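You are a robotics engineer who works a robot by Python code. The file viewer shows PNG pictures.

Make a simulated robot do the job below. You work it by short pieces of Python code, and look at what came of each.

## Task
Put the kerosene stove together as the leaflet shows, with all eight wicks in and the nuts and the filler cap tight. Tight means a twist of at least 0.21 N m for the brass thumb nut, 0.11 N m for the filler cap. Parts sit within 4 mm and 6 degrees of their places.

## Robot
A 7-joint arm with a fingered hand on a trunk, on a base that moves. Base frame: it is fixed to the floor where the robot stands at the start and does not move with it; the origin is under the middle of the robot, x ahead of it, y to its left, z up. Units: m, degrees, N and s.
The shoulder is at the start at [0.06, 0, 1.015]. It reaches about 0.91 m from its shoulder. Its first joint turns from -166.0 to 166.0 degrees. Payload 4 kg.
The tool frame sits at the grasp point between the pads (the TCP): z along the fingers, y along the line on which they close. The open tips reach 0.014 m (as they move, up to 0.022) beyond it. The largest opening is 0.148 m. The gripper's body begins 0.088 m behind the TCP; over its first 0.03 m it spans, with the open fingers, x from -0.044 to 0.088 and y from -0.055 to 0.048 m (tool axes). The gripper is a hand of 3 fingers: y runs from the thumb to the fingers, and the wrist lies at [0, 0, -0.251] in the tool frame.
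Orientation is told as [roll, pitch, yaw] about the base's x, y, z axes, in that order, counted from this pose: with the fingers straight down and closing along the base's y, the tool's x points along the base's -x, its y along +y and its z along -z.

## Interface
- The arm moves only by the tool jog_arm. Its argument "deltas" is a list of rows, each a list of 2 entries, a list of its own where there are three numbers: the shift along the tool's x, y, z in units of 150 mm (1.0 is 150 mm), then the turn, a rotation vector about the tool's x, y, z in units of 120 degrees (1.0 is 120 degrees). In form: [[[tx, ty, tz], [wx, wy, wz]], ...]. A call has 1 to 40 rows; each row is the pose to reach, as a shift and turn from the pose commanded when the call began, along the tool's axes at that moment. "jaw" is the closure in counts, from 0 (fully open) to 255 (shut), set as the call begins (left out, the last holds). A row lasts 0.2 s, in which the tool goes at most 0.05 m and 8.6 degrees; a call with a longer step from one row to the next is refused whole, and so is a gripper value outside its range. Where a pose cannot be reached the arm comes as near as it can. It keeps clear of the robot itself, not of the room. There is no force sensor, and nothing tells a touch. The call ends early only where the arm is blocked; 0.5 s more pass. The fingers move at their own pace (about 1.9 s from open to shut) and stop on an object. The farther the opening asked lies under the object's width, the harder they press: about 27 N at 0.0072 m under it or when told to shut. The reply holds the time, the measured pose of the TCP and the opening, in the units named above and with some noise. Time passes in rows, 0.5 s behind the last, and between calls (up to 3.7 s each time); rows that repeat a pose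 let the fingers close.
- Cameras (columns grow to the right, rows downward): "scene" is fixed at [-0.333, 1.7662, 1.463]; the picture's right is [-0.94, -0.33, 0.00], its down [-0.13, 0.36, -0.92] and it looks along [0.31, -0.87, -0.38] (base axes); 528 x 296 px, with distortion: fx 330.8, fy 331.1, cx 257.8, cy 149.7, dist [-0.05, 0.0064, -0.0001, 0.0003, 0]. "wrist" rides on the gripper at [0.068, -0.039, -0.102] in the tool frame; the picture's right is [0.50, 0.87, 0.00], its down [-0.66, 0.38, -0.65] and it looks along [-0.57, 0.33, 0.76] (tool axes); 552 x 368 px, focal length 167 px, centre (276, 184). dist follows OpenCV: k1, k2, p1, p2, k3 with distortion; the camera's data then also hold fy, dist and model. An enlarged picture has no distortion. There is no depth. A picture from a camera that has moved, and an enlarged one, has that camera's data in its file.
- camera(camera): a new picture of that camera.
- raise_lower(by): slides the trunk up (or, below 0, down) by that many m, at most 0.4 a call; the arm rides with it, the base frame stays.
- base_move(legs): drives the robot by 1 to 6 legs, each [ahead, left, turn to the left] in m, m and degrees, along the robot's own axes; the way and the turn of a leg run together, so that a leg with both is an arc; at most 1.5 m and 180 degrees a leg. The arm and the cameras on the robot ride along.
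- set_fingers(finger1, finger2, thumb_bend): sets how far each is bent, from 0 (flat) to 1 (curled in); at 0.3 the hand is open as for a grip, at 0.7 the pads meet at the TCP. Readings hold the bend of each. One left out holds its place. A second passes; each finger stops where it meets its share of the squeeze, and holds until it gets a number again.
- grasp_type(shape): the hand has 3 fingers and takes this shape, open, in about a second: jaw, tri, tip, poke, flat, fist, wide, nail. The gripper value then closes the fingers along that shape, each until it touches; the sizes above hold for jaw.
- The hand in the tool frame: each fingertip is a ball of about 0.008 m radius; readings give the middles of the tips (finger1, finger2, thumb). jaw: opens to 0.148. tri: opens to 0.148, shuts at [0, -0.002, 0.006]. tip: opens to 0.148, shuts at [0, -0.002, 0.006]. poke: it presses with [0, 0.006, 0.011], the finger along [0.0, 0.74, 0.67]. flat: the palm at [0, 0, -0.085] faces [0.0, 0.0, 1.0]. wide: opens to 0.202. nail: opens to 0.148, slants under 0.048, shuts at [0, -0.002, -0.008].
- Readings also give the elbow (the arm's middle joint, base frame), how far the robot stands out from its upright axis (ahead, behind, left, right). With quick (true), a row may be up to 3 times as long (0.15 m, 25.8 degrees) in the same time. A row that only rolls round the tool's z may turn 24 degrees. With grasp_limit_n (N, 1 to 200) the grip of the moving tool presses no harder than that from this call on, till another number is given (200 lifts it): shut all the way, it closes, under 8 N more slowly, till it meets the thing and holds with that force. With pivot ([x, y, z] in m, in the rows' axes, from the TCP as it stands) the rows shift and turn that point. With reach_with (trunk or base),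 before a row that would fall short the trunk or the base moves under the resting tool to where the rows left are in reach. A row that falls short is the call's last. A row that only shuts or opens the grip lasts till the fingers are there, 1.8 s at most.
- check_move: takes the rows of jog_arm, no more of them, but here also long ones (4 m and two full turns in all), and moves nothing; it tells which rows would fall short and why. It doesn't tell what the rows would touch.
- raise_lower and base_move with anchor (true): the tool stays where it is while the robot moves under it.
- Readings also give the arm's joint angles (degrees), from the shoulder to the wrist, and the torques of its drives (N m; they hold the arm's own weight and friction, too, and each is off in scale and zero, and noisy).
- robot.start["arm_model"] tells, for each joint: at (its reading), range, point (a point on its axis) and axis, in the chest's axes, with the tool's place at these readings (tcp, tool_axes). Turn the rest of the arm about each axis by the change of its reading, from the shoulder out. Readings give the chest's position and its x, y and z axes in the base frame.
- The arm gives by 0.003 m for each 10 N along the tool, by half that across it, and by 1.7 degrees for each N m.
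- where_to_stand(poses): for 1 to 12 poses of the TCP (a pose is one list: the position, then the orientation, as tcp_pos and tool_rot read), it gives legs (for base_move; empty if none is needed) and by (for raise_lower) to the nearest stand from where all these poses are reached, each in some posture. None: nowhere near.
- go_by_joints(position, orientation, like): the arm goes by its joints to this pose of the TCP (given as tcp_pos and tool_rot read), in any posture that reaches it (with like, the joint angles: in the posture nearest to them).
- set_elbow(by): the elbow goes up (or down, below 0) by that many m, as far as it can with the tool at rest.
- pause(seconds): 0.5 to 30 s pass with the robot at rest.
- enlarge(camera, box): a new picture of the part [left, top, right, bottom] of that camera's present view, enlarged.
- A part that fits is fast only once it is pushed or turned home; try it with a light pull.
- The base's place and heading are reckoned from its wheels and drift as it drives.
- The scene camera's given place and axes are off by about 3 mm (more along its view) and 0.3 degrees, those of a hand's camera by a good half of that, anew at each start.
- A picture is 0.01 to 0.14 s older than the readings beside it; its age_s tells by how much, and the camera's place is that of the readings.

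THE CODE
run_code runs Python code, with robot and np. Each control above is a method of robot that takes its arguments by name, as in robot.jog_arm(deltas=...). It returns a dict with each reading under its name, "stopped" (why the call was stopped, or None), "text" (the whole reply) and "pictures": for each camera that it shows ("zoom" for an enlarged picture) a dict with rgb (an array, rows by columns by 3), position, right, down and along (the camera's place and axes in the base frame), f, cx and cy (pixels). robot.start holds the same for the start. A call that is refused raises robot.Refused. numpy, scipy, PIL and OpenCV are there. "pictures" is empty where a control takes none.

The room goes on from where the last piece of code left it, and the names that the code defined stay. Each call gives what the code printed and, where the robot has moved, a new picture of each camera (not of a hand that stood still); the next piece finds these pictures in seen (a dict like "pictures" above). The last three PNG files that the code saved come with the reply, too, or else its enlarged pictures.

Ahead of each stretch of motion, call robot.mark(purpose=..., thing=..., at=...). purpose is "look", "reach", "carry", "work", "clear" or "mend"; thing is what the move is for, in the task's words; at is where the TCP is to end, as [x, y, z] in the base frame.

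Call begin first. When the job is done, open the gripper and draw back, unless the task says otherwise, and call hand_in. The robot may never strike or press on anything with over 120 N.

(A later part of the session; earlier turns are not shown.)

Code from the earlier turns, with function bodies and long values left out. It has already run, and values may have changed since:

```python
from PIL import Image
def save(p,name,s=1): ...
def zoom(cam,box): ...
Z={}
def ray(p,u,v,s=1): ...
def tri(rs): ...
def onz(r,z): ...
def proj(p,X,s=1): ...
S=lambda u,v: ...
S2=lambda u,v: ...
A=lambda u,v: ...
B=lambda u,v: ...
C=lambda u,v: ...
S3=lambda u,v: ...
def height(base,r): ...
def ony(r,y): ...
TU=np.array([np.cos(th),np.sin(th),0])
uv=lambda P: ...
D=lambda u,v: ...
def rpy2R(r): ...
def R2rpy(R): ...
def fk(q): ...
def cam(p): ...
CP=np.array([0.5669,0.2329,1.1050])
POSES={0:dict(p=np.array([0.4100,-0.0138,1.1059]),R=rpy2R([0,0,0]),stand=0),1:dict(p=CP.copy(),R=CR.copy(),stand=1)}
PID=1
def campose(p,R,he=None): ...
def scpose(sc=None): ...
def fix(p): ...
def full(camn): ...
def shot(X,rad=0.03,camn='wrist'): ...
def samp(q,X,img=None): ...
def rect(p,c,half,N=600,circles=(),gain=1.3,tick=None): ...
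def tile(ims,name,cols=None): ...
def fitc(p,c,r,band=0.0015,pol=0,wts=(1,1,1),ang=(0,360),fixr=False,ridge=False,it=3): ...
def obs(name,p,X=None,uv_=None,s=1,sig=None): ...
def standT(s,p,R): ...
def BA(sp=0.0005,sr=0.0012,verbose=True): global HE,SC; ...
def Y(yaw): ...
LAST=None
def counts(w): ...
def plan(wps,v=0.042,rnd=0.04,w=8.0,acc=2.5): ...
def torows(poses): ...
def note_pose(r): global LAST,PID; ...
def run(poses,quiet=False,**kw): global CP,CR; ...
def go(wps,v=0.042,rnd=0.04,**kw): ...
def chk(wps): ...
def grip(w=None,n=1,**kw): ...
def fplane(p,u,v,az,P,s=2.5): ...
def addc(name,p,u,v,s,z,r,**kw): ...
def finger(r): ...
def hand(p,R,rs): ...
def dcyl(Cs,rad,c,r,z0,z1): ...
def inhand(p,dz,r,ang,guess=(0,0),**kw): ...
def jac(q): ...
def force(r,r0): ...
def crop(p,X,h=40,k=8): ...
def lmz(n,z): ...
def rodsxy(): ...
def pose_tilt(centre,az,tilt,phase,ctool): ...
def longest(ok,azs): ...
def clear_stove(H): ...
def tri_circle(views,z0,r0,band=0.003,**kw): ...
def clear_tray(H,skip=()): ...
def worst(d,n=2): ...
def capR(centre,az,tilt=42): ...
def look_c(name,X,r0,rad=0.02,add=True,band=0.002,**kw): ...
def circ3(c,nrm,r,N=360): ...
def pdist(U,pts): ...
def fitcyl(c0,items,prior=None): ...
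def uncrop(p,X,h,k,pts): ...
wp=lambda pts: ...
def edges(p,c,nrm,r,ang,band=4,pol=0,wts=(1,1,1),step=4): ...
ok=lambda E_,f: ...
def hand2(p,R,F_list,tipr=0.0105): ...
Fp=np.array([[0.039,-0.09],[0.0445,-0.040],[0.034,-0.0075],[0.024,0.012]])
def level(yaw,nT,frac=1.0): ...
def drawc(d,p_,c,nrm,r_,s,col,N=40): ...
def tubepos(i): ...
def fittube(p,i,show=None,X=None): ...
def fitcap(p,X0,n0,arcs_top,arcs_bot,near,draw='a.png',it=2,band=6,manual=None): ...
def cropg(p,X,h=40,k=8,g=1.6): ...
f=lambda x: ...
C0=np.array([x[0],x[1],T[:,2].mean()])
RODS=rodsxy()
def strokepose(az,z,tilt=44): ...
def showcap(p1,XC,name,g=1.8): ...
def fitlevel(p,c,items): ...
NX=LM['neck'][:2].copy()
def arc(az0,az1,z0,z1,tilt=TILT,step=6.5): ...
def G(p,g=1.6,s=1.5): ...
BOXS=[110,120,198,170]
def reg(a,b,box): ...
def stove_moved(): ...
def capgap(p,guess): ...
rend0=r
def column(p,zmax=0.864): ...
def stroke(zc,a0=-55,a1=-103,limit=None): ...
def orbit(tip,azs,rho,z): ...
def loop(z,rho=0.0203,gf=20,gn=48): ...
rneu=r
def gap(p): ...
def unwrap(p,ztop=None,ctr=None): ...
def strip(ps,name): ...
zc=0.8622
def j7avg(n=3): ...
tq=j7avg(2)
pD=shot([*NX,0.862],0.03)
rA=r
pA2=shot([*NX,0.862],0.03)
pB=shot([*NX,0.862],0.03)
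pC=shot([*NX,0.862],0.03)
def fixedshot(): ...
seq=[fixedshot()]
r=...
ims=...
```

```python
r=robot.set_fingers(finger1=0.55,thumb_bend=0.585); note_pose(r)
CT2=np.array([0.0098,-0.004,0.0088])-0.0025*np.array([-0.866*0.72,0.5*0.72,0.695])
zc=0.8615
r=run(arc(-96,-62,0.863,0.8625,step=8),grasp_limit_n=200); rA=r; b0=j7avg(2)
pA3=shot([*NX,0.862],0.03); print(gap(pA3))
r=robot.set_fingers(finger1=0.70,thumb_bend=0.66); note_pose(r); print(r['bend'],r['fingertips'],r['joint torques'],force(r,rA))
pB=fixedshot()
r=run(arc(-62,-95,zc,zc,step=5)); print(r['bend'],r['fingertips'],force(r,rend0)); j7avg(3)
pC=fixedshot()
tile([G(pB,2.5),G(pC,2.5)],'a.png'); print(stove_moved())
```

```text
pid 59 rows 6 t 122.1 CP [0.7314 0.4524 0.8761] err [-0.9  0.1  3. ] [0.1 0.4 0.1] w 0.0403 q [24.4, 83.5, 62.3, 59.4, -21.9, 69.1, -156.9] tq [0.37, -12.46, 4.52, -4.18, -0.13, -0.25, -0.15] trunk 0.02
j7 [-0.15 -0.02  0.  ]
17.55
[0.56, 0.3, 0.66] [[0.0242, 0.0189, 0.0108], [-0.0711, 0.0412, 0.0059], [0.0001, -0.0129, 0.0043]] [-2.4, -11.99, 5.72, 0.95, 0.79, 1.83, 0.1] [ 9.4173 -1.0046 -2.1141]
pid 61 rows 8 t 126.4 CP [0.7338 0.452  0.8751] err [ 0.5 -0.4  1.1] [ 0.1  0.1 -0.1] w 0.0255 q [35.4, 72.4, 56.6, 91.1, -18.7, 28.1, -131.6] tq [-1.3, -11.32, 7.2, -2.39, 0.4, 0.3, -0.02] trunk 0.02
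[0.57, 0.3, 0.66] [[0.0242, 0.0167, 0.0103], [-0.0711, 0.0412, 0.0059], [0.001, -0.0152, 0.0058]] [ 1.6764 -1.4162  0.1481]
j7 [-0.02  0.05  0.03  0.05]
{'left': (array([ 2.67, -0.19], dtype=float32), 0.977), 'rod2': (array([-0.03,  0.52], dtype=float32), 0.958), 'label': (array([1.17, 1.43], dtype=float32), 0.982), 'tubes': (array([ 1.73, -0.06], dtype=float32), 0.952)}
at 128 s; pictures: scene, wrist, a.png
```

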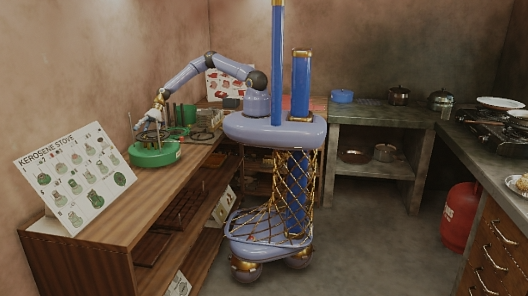

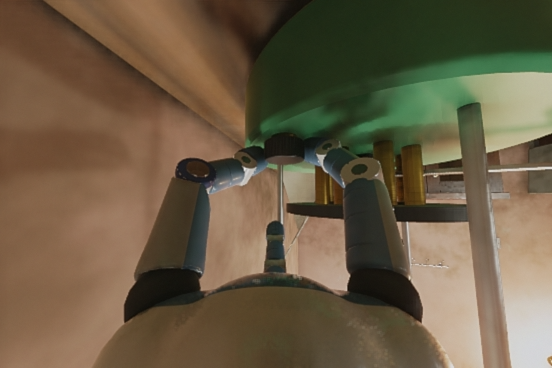

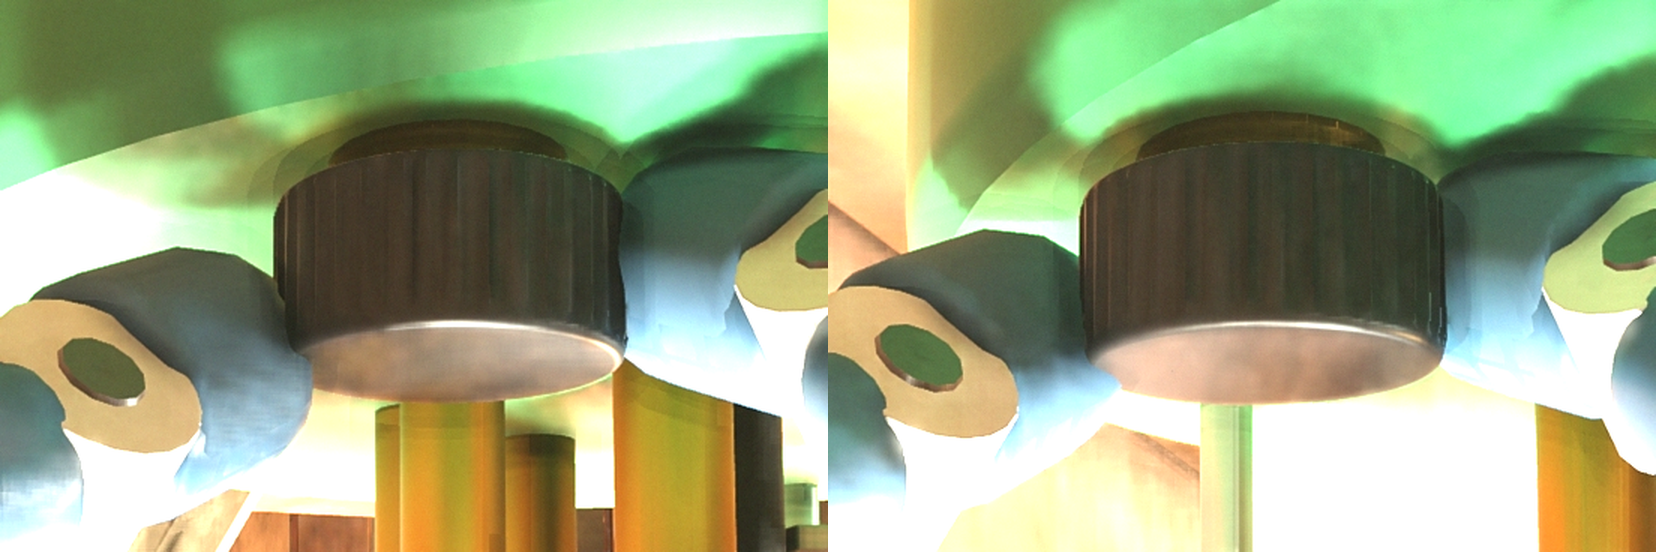

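```python
seq=[fixedshot()]
for az in (-98,-101):
    r=run([strokepose(az,zc)],quiet=True); print(r['joint torques'],r['fingertips']); seq.append(fixedshot())
ims=[Image.fromarray(np.clip(p_['rgb'][130:200,160:420]*4.0,0,255).astype(np.uint8)).resize((1300,210),Image.BICUBIC) for p_ in seq]
tile(ims,'a.png',1); print(stove_moved())
```

```text
[-0.59, -11.24, 6.9, -2.33, 0.44, 0.16, 0.0] [[0.0247, 0.0167, 0.0103], [-0.0711, 0.0412, 0.0059], [0.001, -0.0152, 0.0058]]
[-0.78, -10.96, 6.18, -2.12, 0.3, 0.51, 0.05] [[0.0239, 0.0165, 0.01], [-0.0711, 0.0412, 0.0059], [0.001, -0.0152, 0.0058]]
{'left': (array([ 2.69, -0.2 ], dtype=float32), 0.97), 'rod2': (array([-0.02,  0.51], dtype=float32), 0.958), 'label': (array([1.14, 1.45], dtype=float32), 0.982), 'tubes': (array([ 1.72, -0.04], dtype=float32), 0.961)}
at 129 s; pictures: scene, wrist, a.png
```

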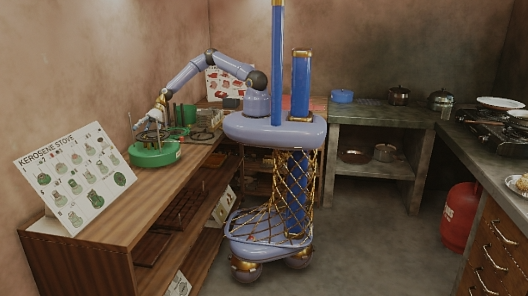

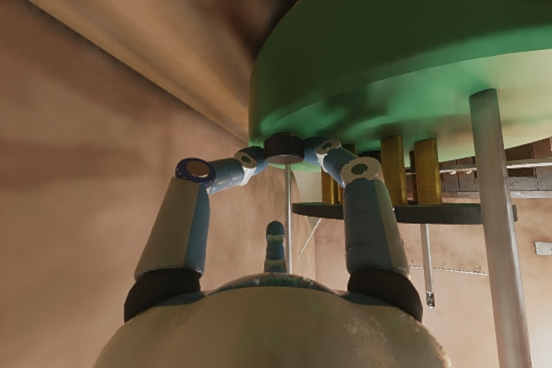

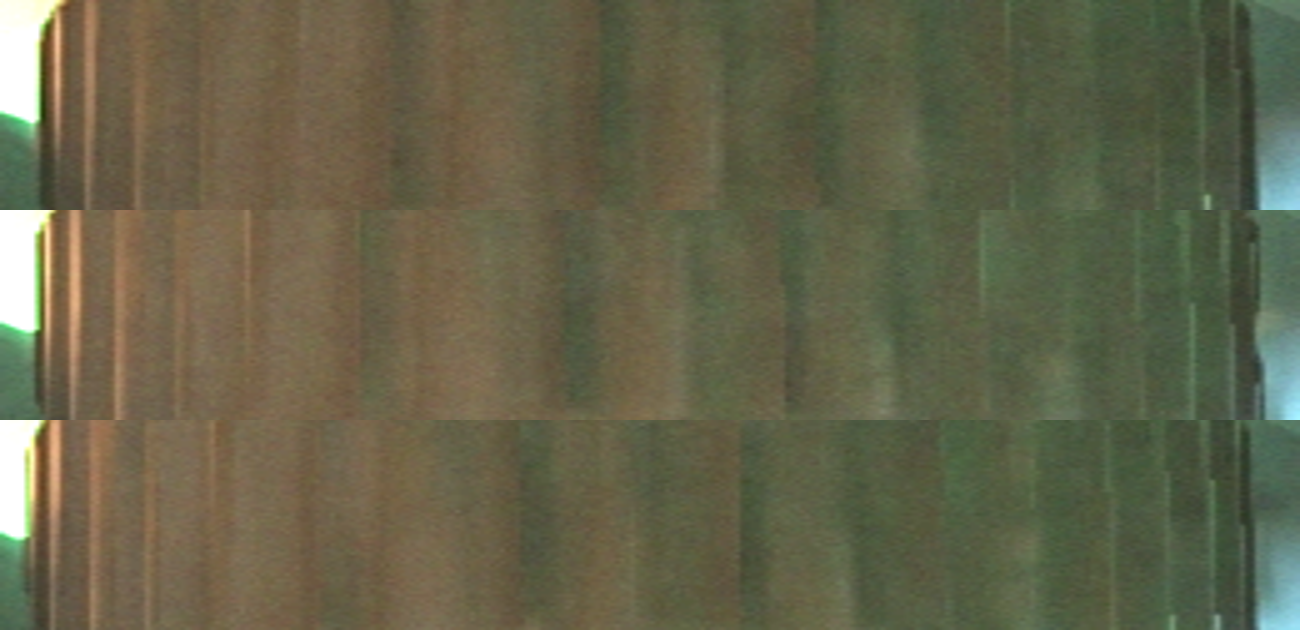

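```python
C0[2]=0.903
def clear_stove(H):
    Cs,rad=H
    d=dict(plate=min(dcyl(Cs,rad,C0,0.083,0.897,0.908),dcyl(Cs,rad,C0,0.033,0.897,0.912)),rods=min(dcyl(Cs,rad,r_,0.004,0.84,1.027) for r_ in RODS),wall=(0.916-Cs@TU-rad).min(),table=(Cs[:,2]-rad-0.786).min())
    d['tank']=min(dcyl(Cs,rad,C0,0.121,0.78,0.8496),dcyl(Cs,rad,C0,0.13,0.78,0.842))
    return d
CT1=np.array([0,0.011,0.009]); Fo=finger(0.029)
for tilt in (8,12,16,20):
    out=[]
    for az in (-18,-22,-26,-38,-50,-54,-58):
        p_,R_=pose_tilt(np.array([*NX,0.8615]),az,tilt,270,CT1); d=clear_stove(hand2(p_,R_,[Fo,Fo,finger(0.045)])); d2=clear_stove(hand2(p_,R_,[Fp,Fp,finger(0.045)])); out.append((az,round(d['plate']*1000,1),round(d2['plate']*1000,1)))
    print(tilt,[(a,float(b),float(c)) for a,b,c in out],'tank',round(d['tank']*1000,1),round(d2['tank']*1000,1),'wall',round(clear_stove(hand2(*pose_tilt(np.array([*NX,0.8615]),-18,tilt,270,CT1),[Fo]*3))['wall']*1000))
```

```text
8 [(-18, -3.9, -0.8), (-22, -0.8, 1.8), (-26, 2.2, 4.4), (-38, 9.2, 10.5), (-50, 0.6, 3.1), (-54, -2.4, 0.5), (-58, -5.4, -2.1)] tank 4.9 -1.4 wall 42
12 [(-18, -1.2, 2.1), (-22, 1.7, 4.6), (-26, 4.5, 7.0), (-38, 11.5, 12.7), (-50, 3.0, 5.7), (-54, 0.2, 3.3), (-58, -2.6, 0.9)] tank 5.1 -1.3 wall 27
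16 [(-18, 1.3, 4.7), (-22, 4.1, 7.0), (-26, 6.9, 9.3), (-38, 13.4, 14.8), (-50, 5.4, 8.1), (-54, 2.6, 5.8), (-58, -0.2, 3.4)] tank 5.2 -1.2 wall 12
20 [(-18, 3.7, 6.9), (-22, 6.3, 9.2), (-26, 8.9, 11.4), (-38, 15.4, 16.9), (-50, 7.6, 10.3), (-54, 5.0, 8.0), (-58, 2.2, 5.7)] tank 5.4 -1.1 wall -3
at 129 s; pictures: none, as the robot has not moved
```

```python
def uppose(az,z,tilt=15): return pose_tilt(np.array([*NX,z]),az,tilt,270,CT1)
p_,R_=uppose(-23,0.8625); hov=p_+[0.004,-0.003,0.035]
wps=[(CP+[0.002,-0.012,0.035],None,0.02),(hov+[0,-0.005,0.02],R_),(hov,R_,0.02)]
ps=plan(wps); n=len(ps)
print([round(min(clear_stove(hand2(P_,RR_,[finger(0.031),finger(max(0.031,0.082-0.007*i)),finger(0.031)])).values())*1000) for i,(P_,RR_) in enumerate(ps)])
r=robot.set_fingers(finger1=0.55,thumb_bend=0.57); note_pose(r)
robot.mark(purpose='reach',thing='filler cap',at=list(map(float,p_)))
r=run(ps,w=0.043); print(r['fingertips'])
XC=np.array([*NX,0.867]); p1=shot(XC,0.025); c,rr,e,n=fitc(p1,XC,0.0145,band=0.003); print(c,rr,e,n)
showcap(p1,c,'a.png',1.5)
```

```text
[6, 1, 2, 6, 10, 15, 13, 11, 9, 7]
pid 65 rows 10 t 132.9 CP [0.7479 0.4402 0.9033] err [-0.2  0.1  1.1] [-0.2  0.2  0.1] w 0.0435 q [3.6, 70.0, 40.7, 49.4, -27.1, 79.6, -123.7] tq [0.07, -14.66, 3.92, -6.05, 0.26, 0.17, 0.1] trunk 0.02
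[[0.0258, 0.0147, 0.0053], [-0.0244, 0.0154, 0.0061], [0.0004, -0.0295, 0.0055]]
[0.729  0.4455 0.867 ] 0.014193649510212722 0.10597864562111609 94
at 133 s; pictures: scene, wrist, a.png
```

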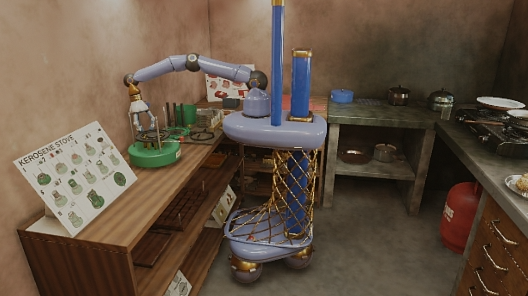

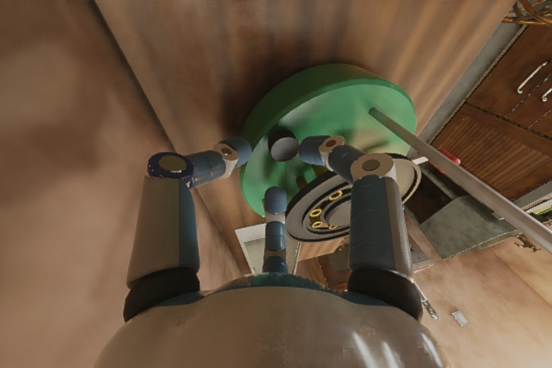

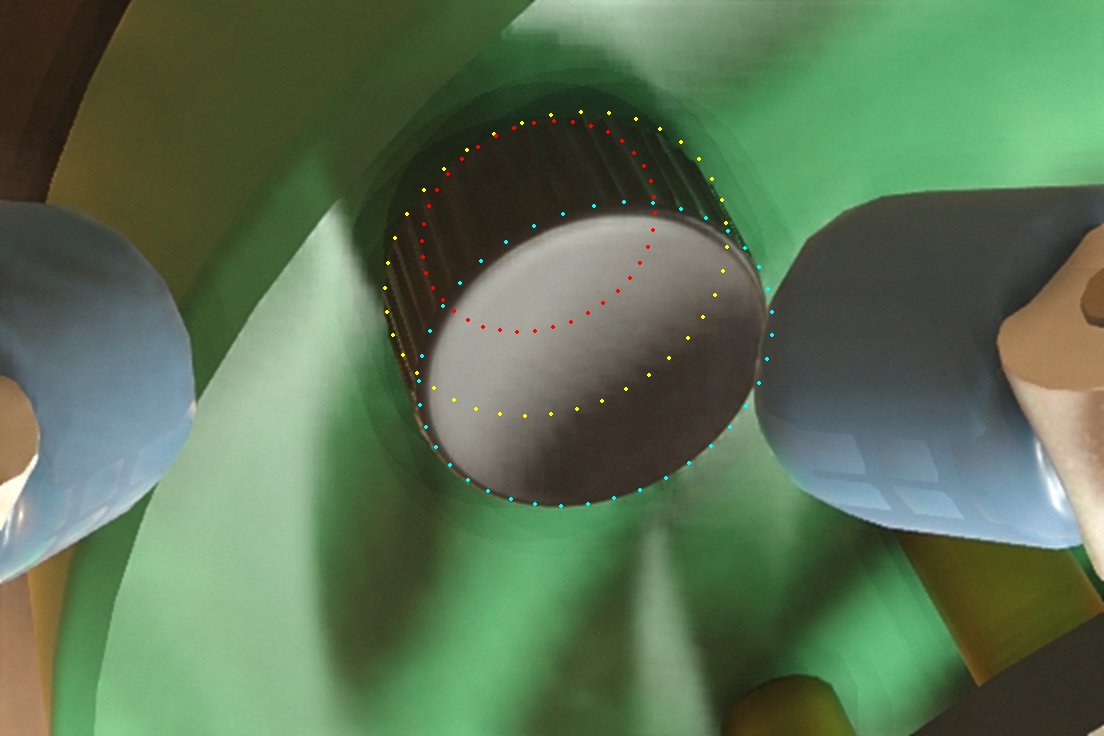

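```python
NX=np.array([0.7292,0.4458]); C0[:2]+=[-0.0012,-0.0013]; zc=0.8625
r=go([(*uppose(-24,zc),0.012)]); rA=r; j7avg(1)
r=robot.set_fingers(finger1=0.7,finger2=0.7); note_pose(r); print(r['bend'],r['fingertips'],r['joint torques'],force(r,rA),r['tcp_pos']-CP)
pB=shot([*NX,0.862],0.03)
robot.mark(purpose='work',thing='filler cap',at=list(map(float,uppose(-52,zc)[0])))
r=run([uppose(a,zc) for a in (-27,-32,-37,-42)]); print(r['bend'],r['fingertips'],force(r,rA)); j7avg(2)
pC=shot([*NX,0.862],0.03)
tile([G(pB,2.5),G(pC,2.5)],'a.png'); print(stove_moved())
```

```text
pid 66 rows 5 t 134.2 CP [0.741  0.4405 0.8683] err [-0.2 -0.6  1.9] [-0.1  0.3  0.1] w 0.0435 q [4.1, 71.8, 39.7, 52.7, -27.5, 74.7, -122.4] tq [0.07, -14.5, 4.42, -6.27, 0.27, 0.17, 0.05] trunk 0.02
j7 [0.05 0.05]
[0.59, 0.6, 0.58] [[0.021, 0.0108, 0.0126], [-0.0197, 0.0102, 0.0119], [0.0004, -0.0295, 0.0055]] [-0.09, -12.42, 3.14, -5.65, -0.02, -0.02, 0.06] [-0.2514  0.1115  4.4755] [ 0.0001 -0.0001  0.0044]
pid 68 rows 4 t 137.0 CP [0.7388 0.4371 0.8683] err [ 1.1 -0.7  2.8] [0.2 0.1 0.3] w 0.0264 q [7.4, 67.4, 38.0, 61.9, -23.3, 66.0, -106.5] tq [0.8, -12.63, 3.41, -5.58, 0.02, -0.07, 0.17] trunk 0.02
[0.61, 0.59, 0.58] [[0.0201, 0.0057, 0.0123], [-0.0194, 0.0131, 0.0118], [0.0004, -0.0295, 0.0055]] [-0.7673  0.1201  3.7207]
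j7 [0.17 0.09 0.08]
{'left': (array([ 2.73, -0.19], dtype=float32), 0.99), 'rod2': (array([-0.01,  0.5 ], dtype=float32), 0.957), 'label': (array([1.15, 1.46], dtype=float32), 0.982), 'tubes': (array([ 1.78, -0.08], dtype=float32), 0.967)}
at 138 s; pictures: scene, wrist, a.png
```

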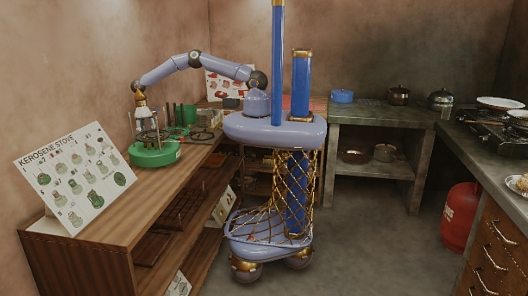

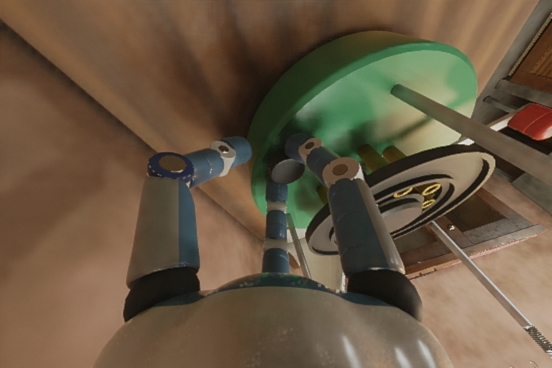

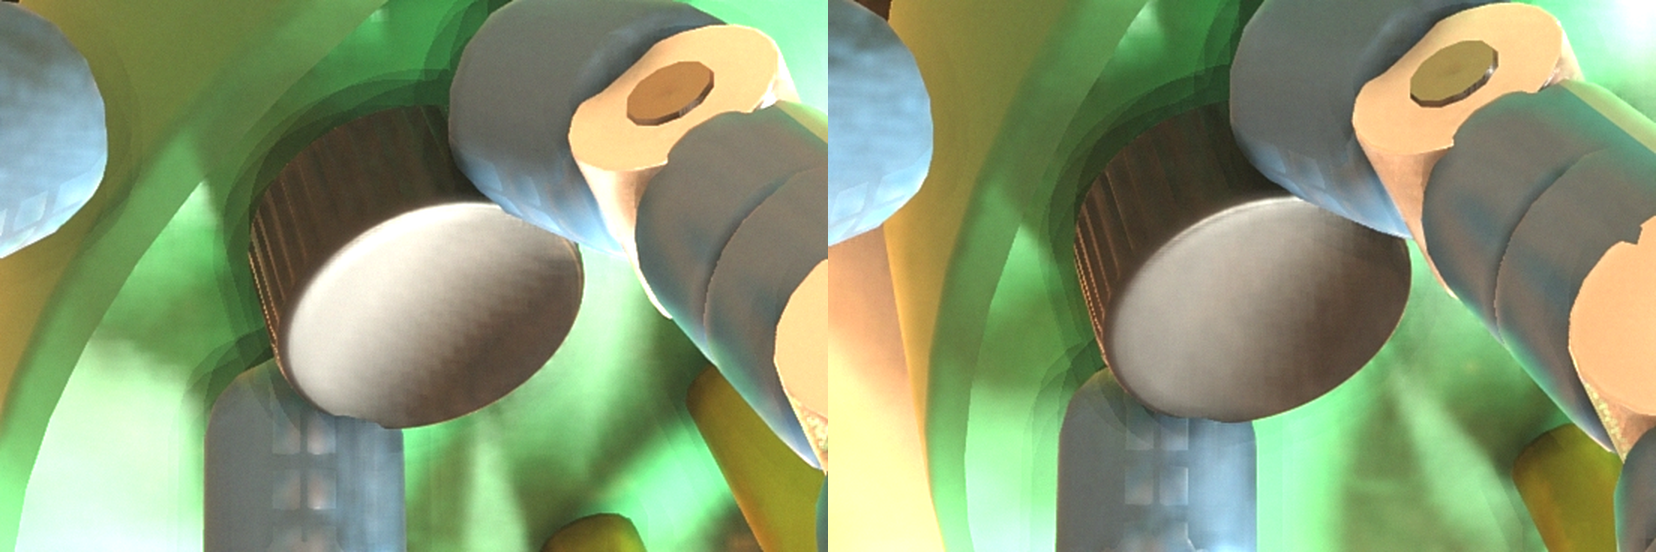

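```python
r=run([uppose(a,zc) for a in (-48,-54)]); print(r['bend'],r['fingertips'],force(r,rA)); j7avg(3); 
r=robot.pause(seconds=0.5); print(r['fingertips'],r['joint torques'])
pD=shot([*NX,0.862],0.03)
tile([G(pC,2.5),G(pD,2.5)],'a.png'); print(stove_moved())
```

```text
pid 69 rows 2 t 138.8 CP [0.7368 0.4353 0.8683] err [-0.2 -0.   2.9] [0.1 0.2 0.2] w 0.0233 q [8.9, 64.5, 36.3, 67.6, -20.6, 59.8, -95.8] tq [0.84, -12.37, 3.41, -5.57, 0.03, -0.18, 0.17] trunk 0.02
[0.62, 0.59, 0.58] [[0.0192, 0.0029, 0.0104], [-0.0186, 0.0144, 0.0134], [0.0004, -0.0295, 0.0055]] [-1.2227 -0.2207  4.2757]
j7 [0.17 0.15 0.11 0.12]
[[0.0192, 0.0029, 0.0104], [-0.0186, 0.0144, 0.0134], [0.0004, -0.0295, 0.0055]] [0.63, -12.38, 3.16, -6.07, -0.04, -0.11, 0.12]
{'left': (array([ 2.73, -0.21], dtype=float32), 0.991), 'rod2': (array([-0.02,  0.51], dtype=float32), 0.958), 'label': (array([1.14, 1.43], dtype=float32), 0.982), 'tubes': (array([ 1.74, -0.07], dtype=float32), 0.967)}
at 141 s; pictures: scene, wrist, a.png
```

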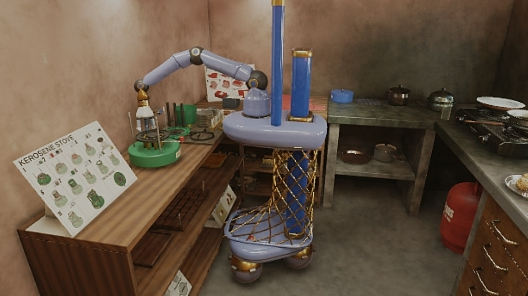

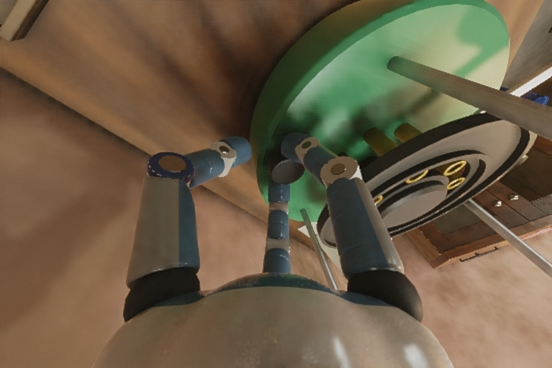

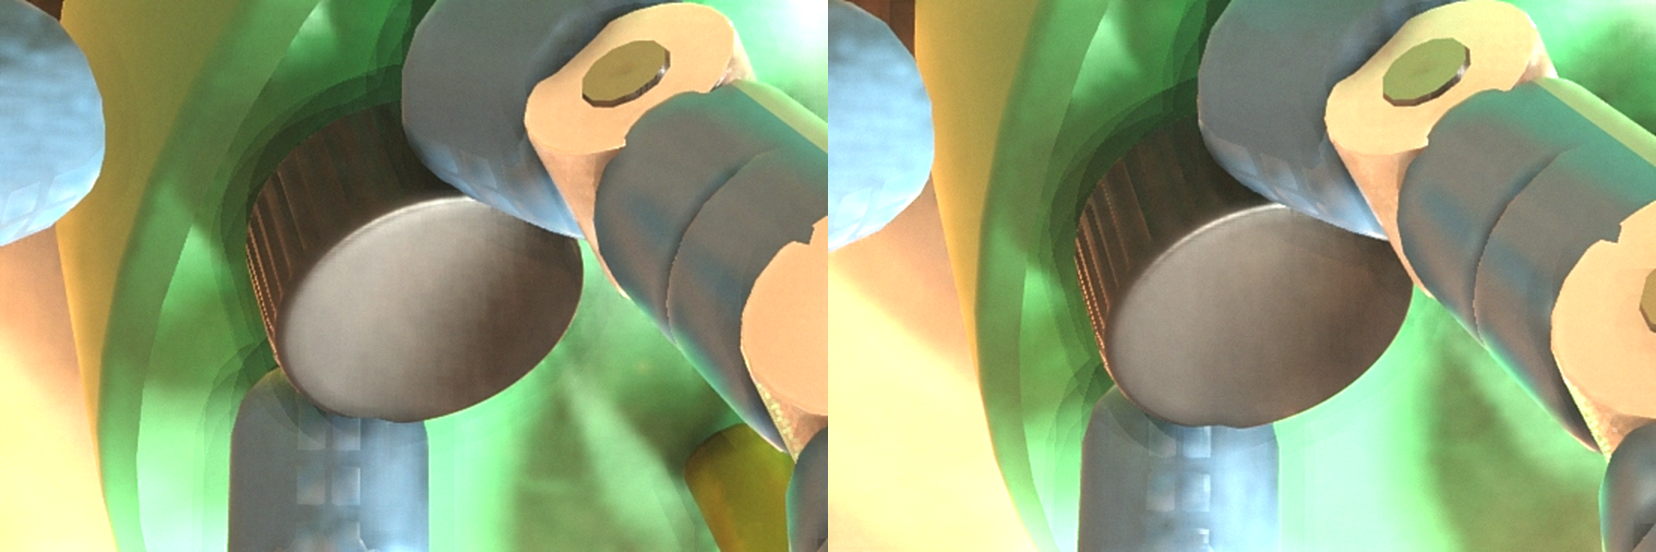

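```python
r=grip(0.025); print(r['bend'],r['fingertips'],force(r,rA)); j7avg(3)
r=robot.pause(seconds=0.5); print(r['fingertips'],r['joint torques'])
pE=shot([*NX,0.862],0.03)
tile([G(pD,2.5),G(pE,2.5)],'a.png')
```

```text
pid 70 rows 1 t 142.2 CP [0.7368 0.4353 0.8683] err [-0.6  0.1  1.2] [ 0.2  0.1 -0. ] w 0.0215 q [8.9, 64.5, 36.2, 67.8, -20.7, 59.5, -95.6] tq [-0.01, -13.81, 4.59, -6.25, 0.37, 0.02, 0.04] trunk 0.02
[0.61, 0.58, 0.6] [[0.0214, 0.0065, 0.0099], [-0.0212, 0.0158, 0.0105], [-0.0003, -0.0274, 0.0054]] [-0.228  -0.7231  0.7608]
j7 [0.04 0.1  0.06 0.11]
[[0.0218, 0.0106, 0.0066], [-0.0221, 0.0132, 0.0081], [0.0001, -0.0211, 0.0059]] [-0.37, -13.63, 4.9, -6.82, 0.36, -0.12, 0.1]
at 144 s; pictures: scene, wrist, a.png
```

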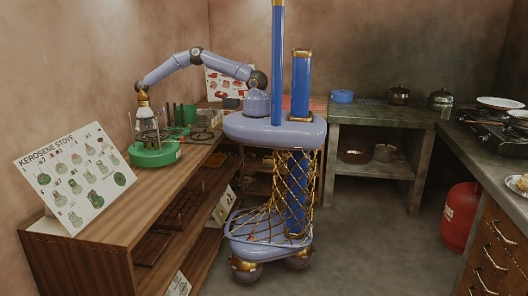

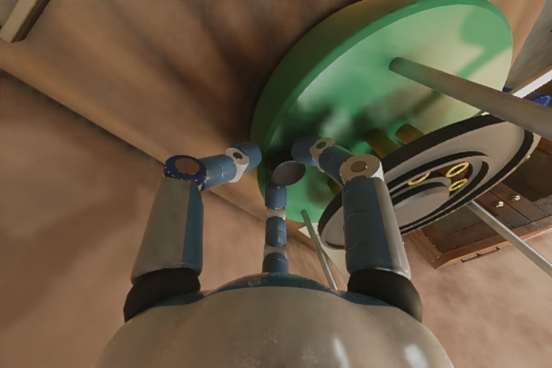

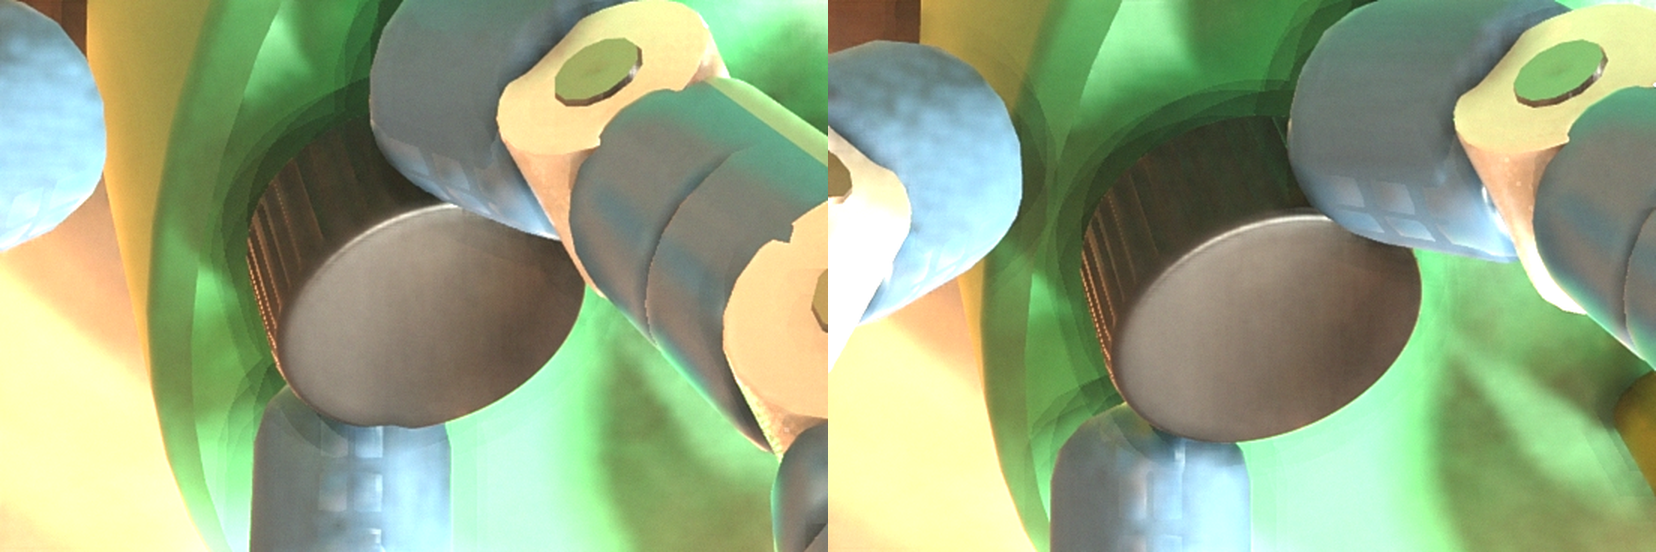

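```python
CT1=np.array([0,0.006,0.006]); zc=0.8627
for az in (-27,-38,-49):
    p_,R_=uppose(az,zc,13); print(az,worst(clear_stove(hand2(p_,R_,[finger(0.028)]*3))),worst(clear_stove(hand2(p_,R_,[finger(0.024),finger(0.024),finger(0.017)]))))
r=grip(0.041,grasp_limit_n=20)
r=run([uppose(a,zc+0.001,13) for a in (-49,-42,-34,-28)]+[uppose(-27,zc,13)]); rA=r; print(r['fingertips'])
r=grip(0); print(r['bend'],r['fingertips'],force(r,rA))
pB=shot([*NX,0.862],0.03); G(pB,2.5,2).save('a.png'); print(stove_moved())
```

```text
-27 [('plate', np.float64(-0.7)), ('tank', np.float64(3.6))] [('tank', np.float64(-1.7)), ('plate', np.float64(0.0))]
-38 [('tank', np.float64(3.8)), ('plate', np.float64(7.2))] [('tank', np.float64(-1.6)), ('plate', np.float64(7.4))]
-49 [('plate', np.float64(-0.6)), ('tank', np.float64(3.6))] [('tank', np.float64(-1.7)), ('plate', np.float64(0.0))]
pid 71 rows 1 t 145.0 CP [0.7368 0.4353 0.8683] err [-0.5  0.3  1.1] [ 0.3  0.2 -0.1] w 0.0418 q [8.9, 64.6, 36.2, 67.8, -20.7, 59.5, -95.6] tq [0.08, -13.84, 4.4, -6.22, 0.33, 0.15, 0.03] trunk 0.02
pid 72 rows 5 t 146.4 CP [0.7356 0.4425 0.8672] err [0.7 1.3 0.8] [0.  0.2 0.1] w 0.0413 q [4.6, 69.0, 38.6, 58.5, -27.4, 69.9, -117.8] tq [-0.22, -13.97, 4.1, -6.07, 0.29, 0.14, 0.1] trunk 0.02
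[[0.0246, 0.0138, 0.0056], [-0.025, 0.0149, 0.0055], [-0.0001, -0.029, 0.0056]]
pid 73 rows 1 t 148.3 CP [0.7356 0.4425 0.8672] err [ 2.  -0.4 -0.4] [-0.   0.1  0.1] w 0.022 q [4.6, 69.1, 38.5, 58.6, -27.5, 69.6, -117.7] tq [-1.36, -15.1, 5.52, -6.26, 0.76, 0.56, 0.09] trunk 0.02
[0.62, 0.64, 0.67] [[0.0205, 0.0087, 0.0045], [-0.018, 0.0081, 0.0049], [0.0003, -0.0112, 0.0036]] [ 1.9449 -0.6253 -3.558 ]
{'left': (array([ 2.71, -0.09], dtype=float32), 0.988), 'rod2': (array([-0.04,  0.52], dtype=float32), 0.957), 'label': (array([1.13, 1.46], dtype=float32), 0.98), 'tubes': (array([ 1.72, -0.05], dtype=float32), 0.959)}
at 148 s; pictures: scene, wrist, a.png
```

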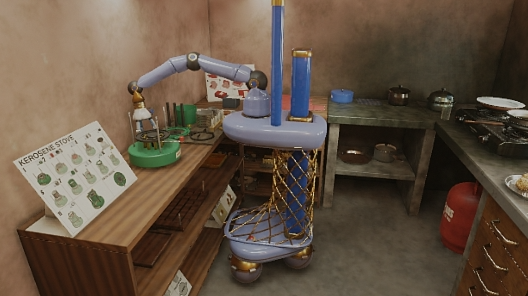

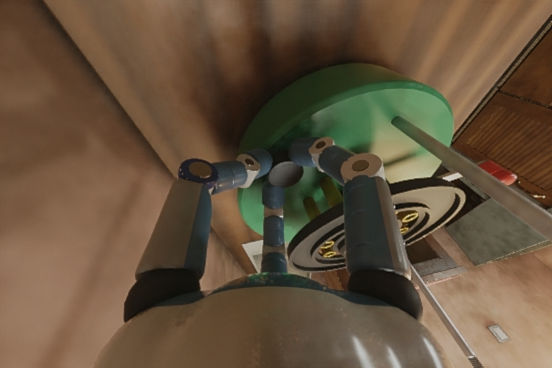

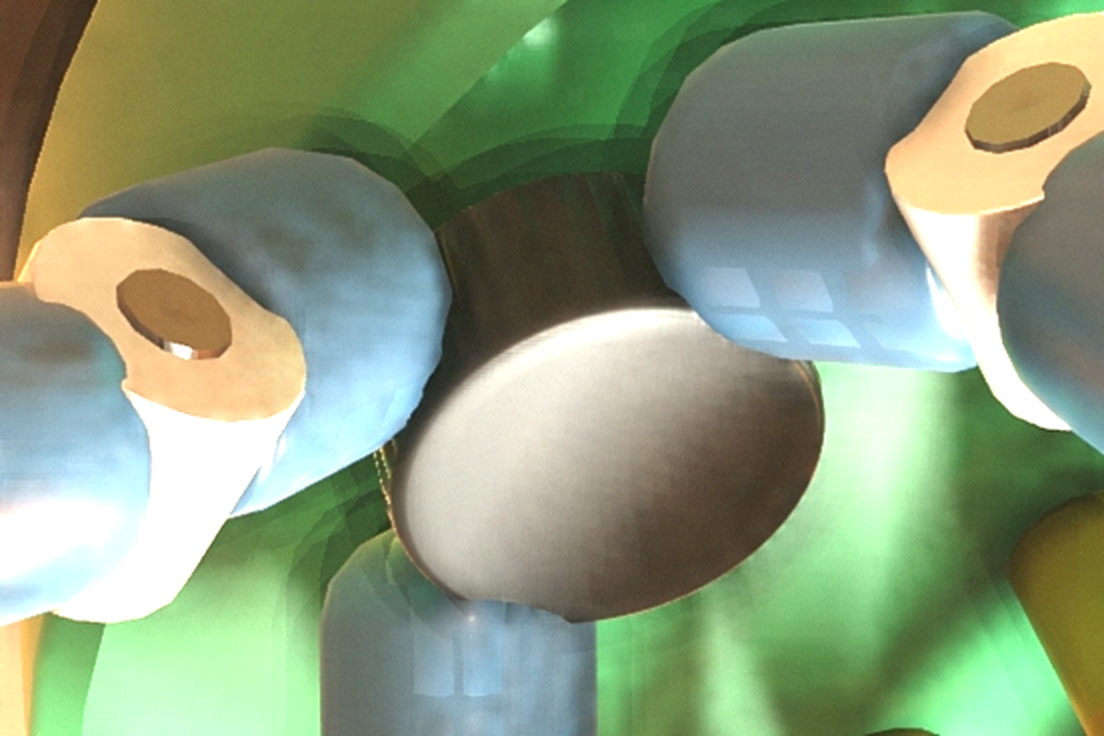

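```python
r=run([uppose(a,zc,13) for a in (-30,-35,-40)]); print(r['bend'],r['fingertips'],force(r,rA)); j7avg(1)
r=run([uppose(a,zc,13) for a in (-45,-50)]); print(r['bend'],r['fingertips'],force(r,rA)); j7avg(2)
pC=shot([*NX,0.862],0.03); tile([G(pB,2.5),G(pC,2.5)],'a.png'); print(stove_moved())
```

```text
pid 74 rows 3 t 149.4 CP [0.7347 0.4412 0.8672] err [ 2.9 -1.1 -2. ] [ 0.2 -0.1  0.1] w 0.0217 q [6.3, 66.4, 36.9, 63.9, -24.7, 63.9, -106.3] tq [-1.49, -14.33, 6.27, -4.57, 1.16, 0.88, 0.17] trunk 0.02
[0.63, 0.63, 0.67] [[0.0209, 0.0066, 0.0057], [-0.0184, 0.0108, 0.0046], [0.0001, -0.0103, 0.004]] [ 4.2344 -1.2038 -3.19  ]
j7 [0.17 0.21]
pid 75 rows 2 t 150.8 CP [0.7338 0.4403 0.8672] err [ 1.3 -2.4  0. ] [-0.3  0.   0.4] w 0.0213 q [6.8, 64.5, 35.3, 67.4, -22.6, 60.1, -97.5] tq [-2.58, -14.67, 6.86, -4.94, 1.33, 0.59, 0.33] trunk 0.02
[0.63, 0.63, 0.67] [[0.0197, 0.0069, 0.0042], [-0.0183, 0.0093, 0.0046], [0.0001, -0.0103, 0.004]] [ 3.8336 -2.7949 -3.2522]
j7 [0.33 0.1  0.03]
{'left': (array([-5.6 ,  4.26], dtype=float32), 0.982), 'rod2': (array([3.27, 1.85], dtype=float32), 0.892), 'label': (array([ 0.19, -0.33], dtype=float32), 0.902), 'tubes': (array([-2.46,  3.89], dtype=float32), 0.9)}
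at 152 s; pictures: scene, wrist, a.png
```

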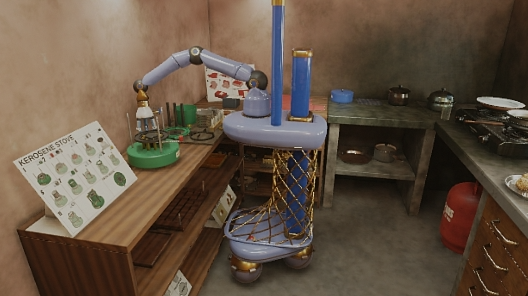

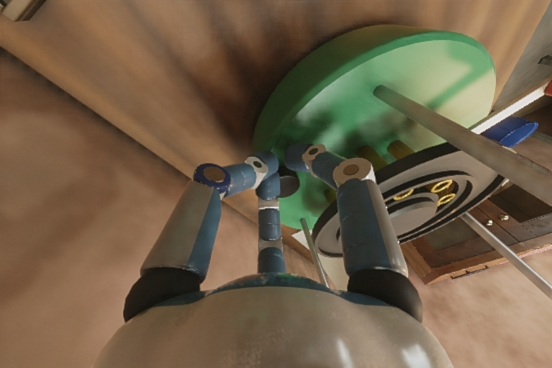

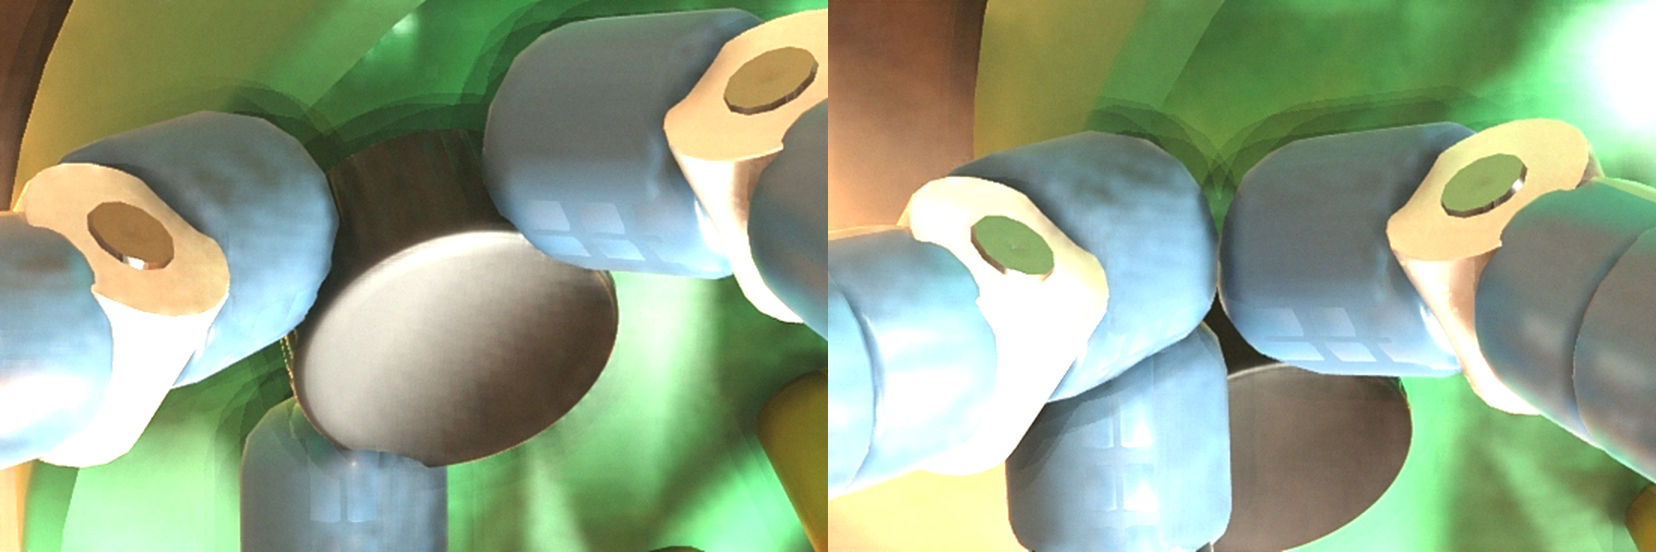

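```python
robot.mark(purpose='clear',thing='filler cap',at=[0.735,0.37,0.97])
wps=[(CP+[0.008,-0.007,0.02],None,0.012),(CP+[0.012,-0.012,0.065],None,0.03),([0.735,0.37,0.975],Y(28))]
print([round(min(clear_stove(hand2(P_,RR_,[finger(0.01)]*3)).values())*1000) for P_,RR_ in plan(wps)])
r=go(wps,rnd=0.02); print(r['fingertips'])
p1=shot([0.67,0.49,0.88],0.1); Z['st76']=p1; G(p1,1.2,2).save('a.png')
p2=zoom('scene',BOXS); p2['pid']='s'; save(p2,'b.png',2.5)
```

```text
[2, 8, 13, 19, 34, 48, 49, 50]
pid 76 rows 8 t 154.2 CP [0.735 0.37  0.975] err [ 0.8 -0.3  1.9] [ 0.2  0.1 -0.1] w 0.0004 q [8.8, 45.0, 30.5, 79.6, -23.9, 61.8, -83.5] tq [-0.57, -11.75, 3.35, -7.79, 0.14, 0.13, 0.01] trunk 0.02
[[0.0062, 0.0068, 0.0018], [-0.0087, 0.0012, 0.0048], [0.0004, -0.0019, 0.0052]]
at 154 s; pictures: scene, wrist, a.png, b.png
```

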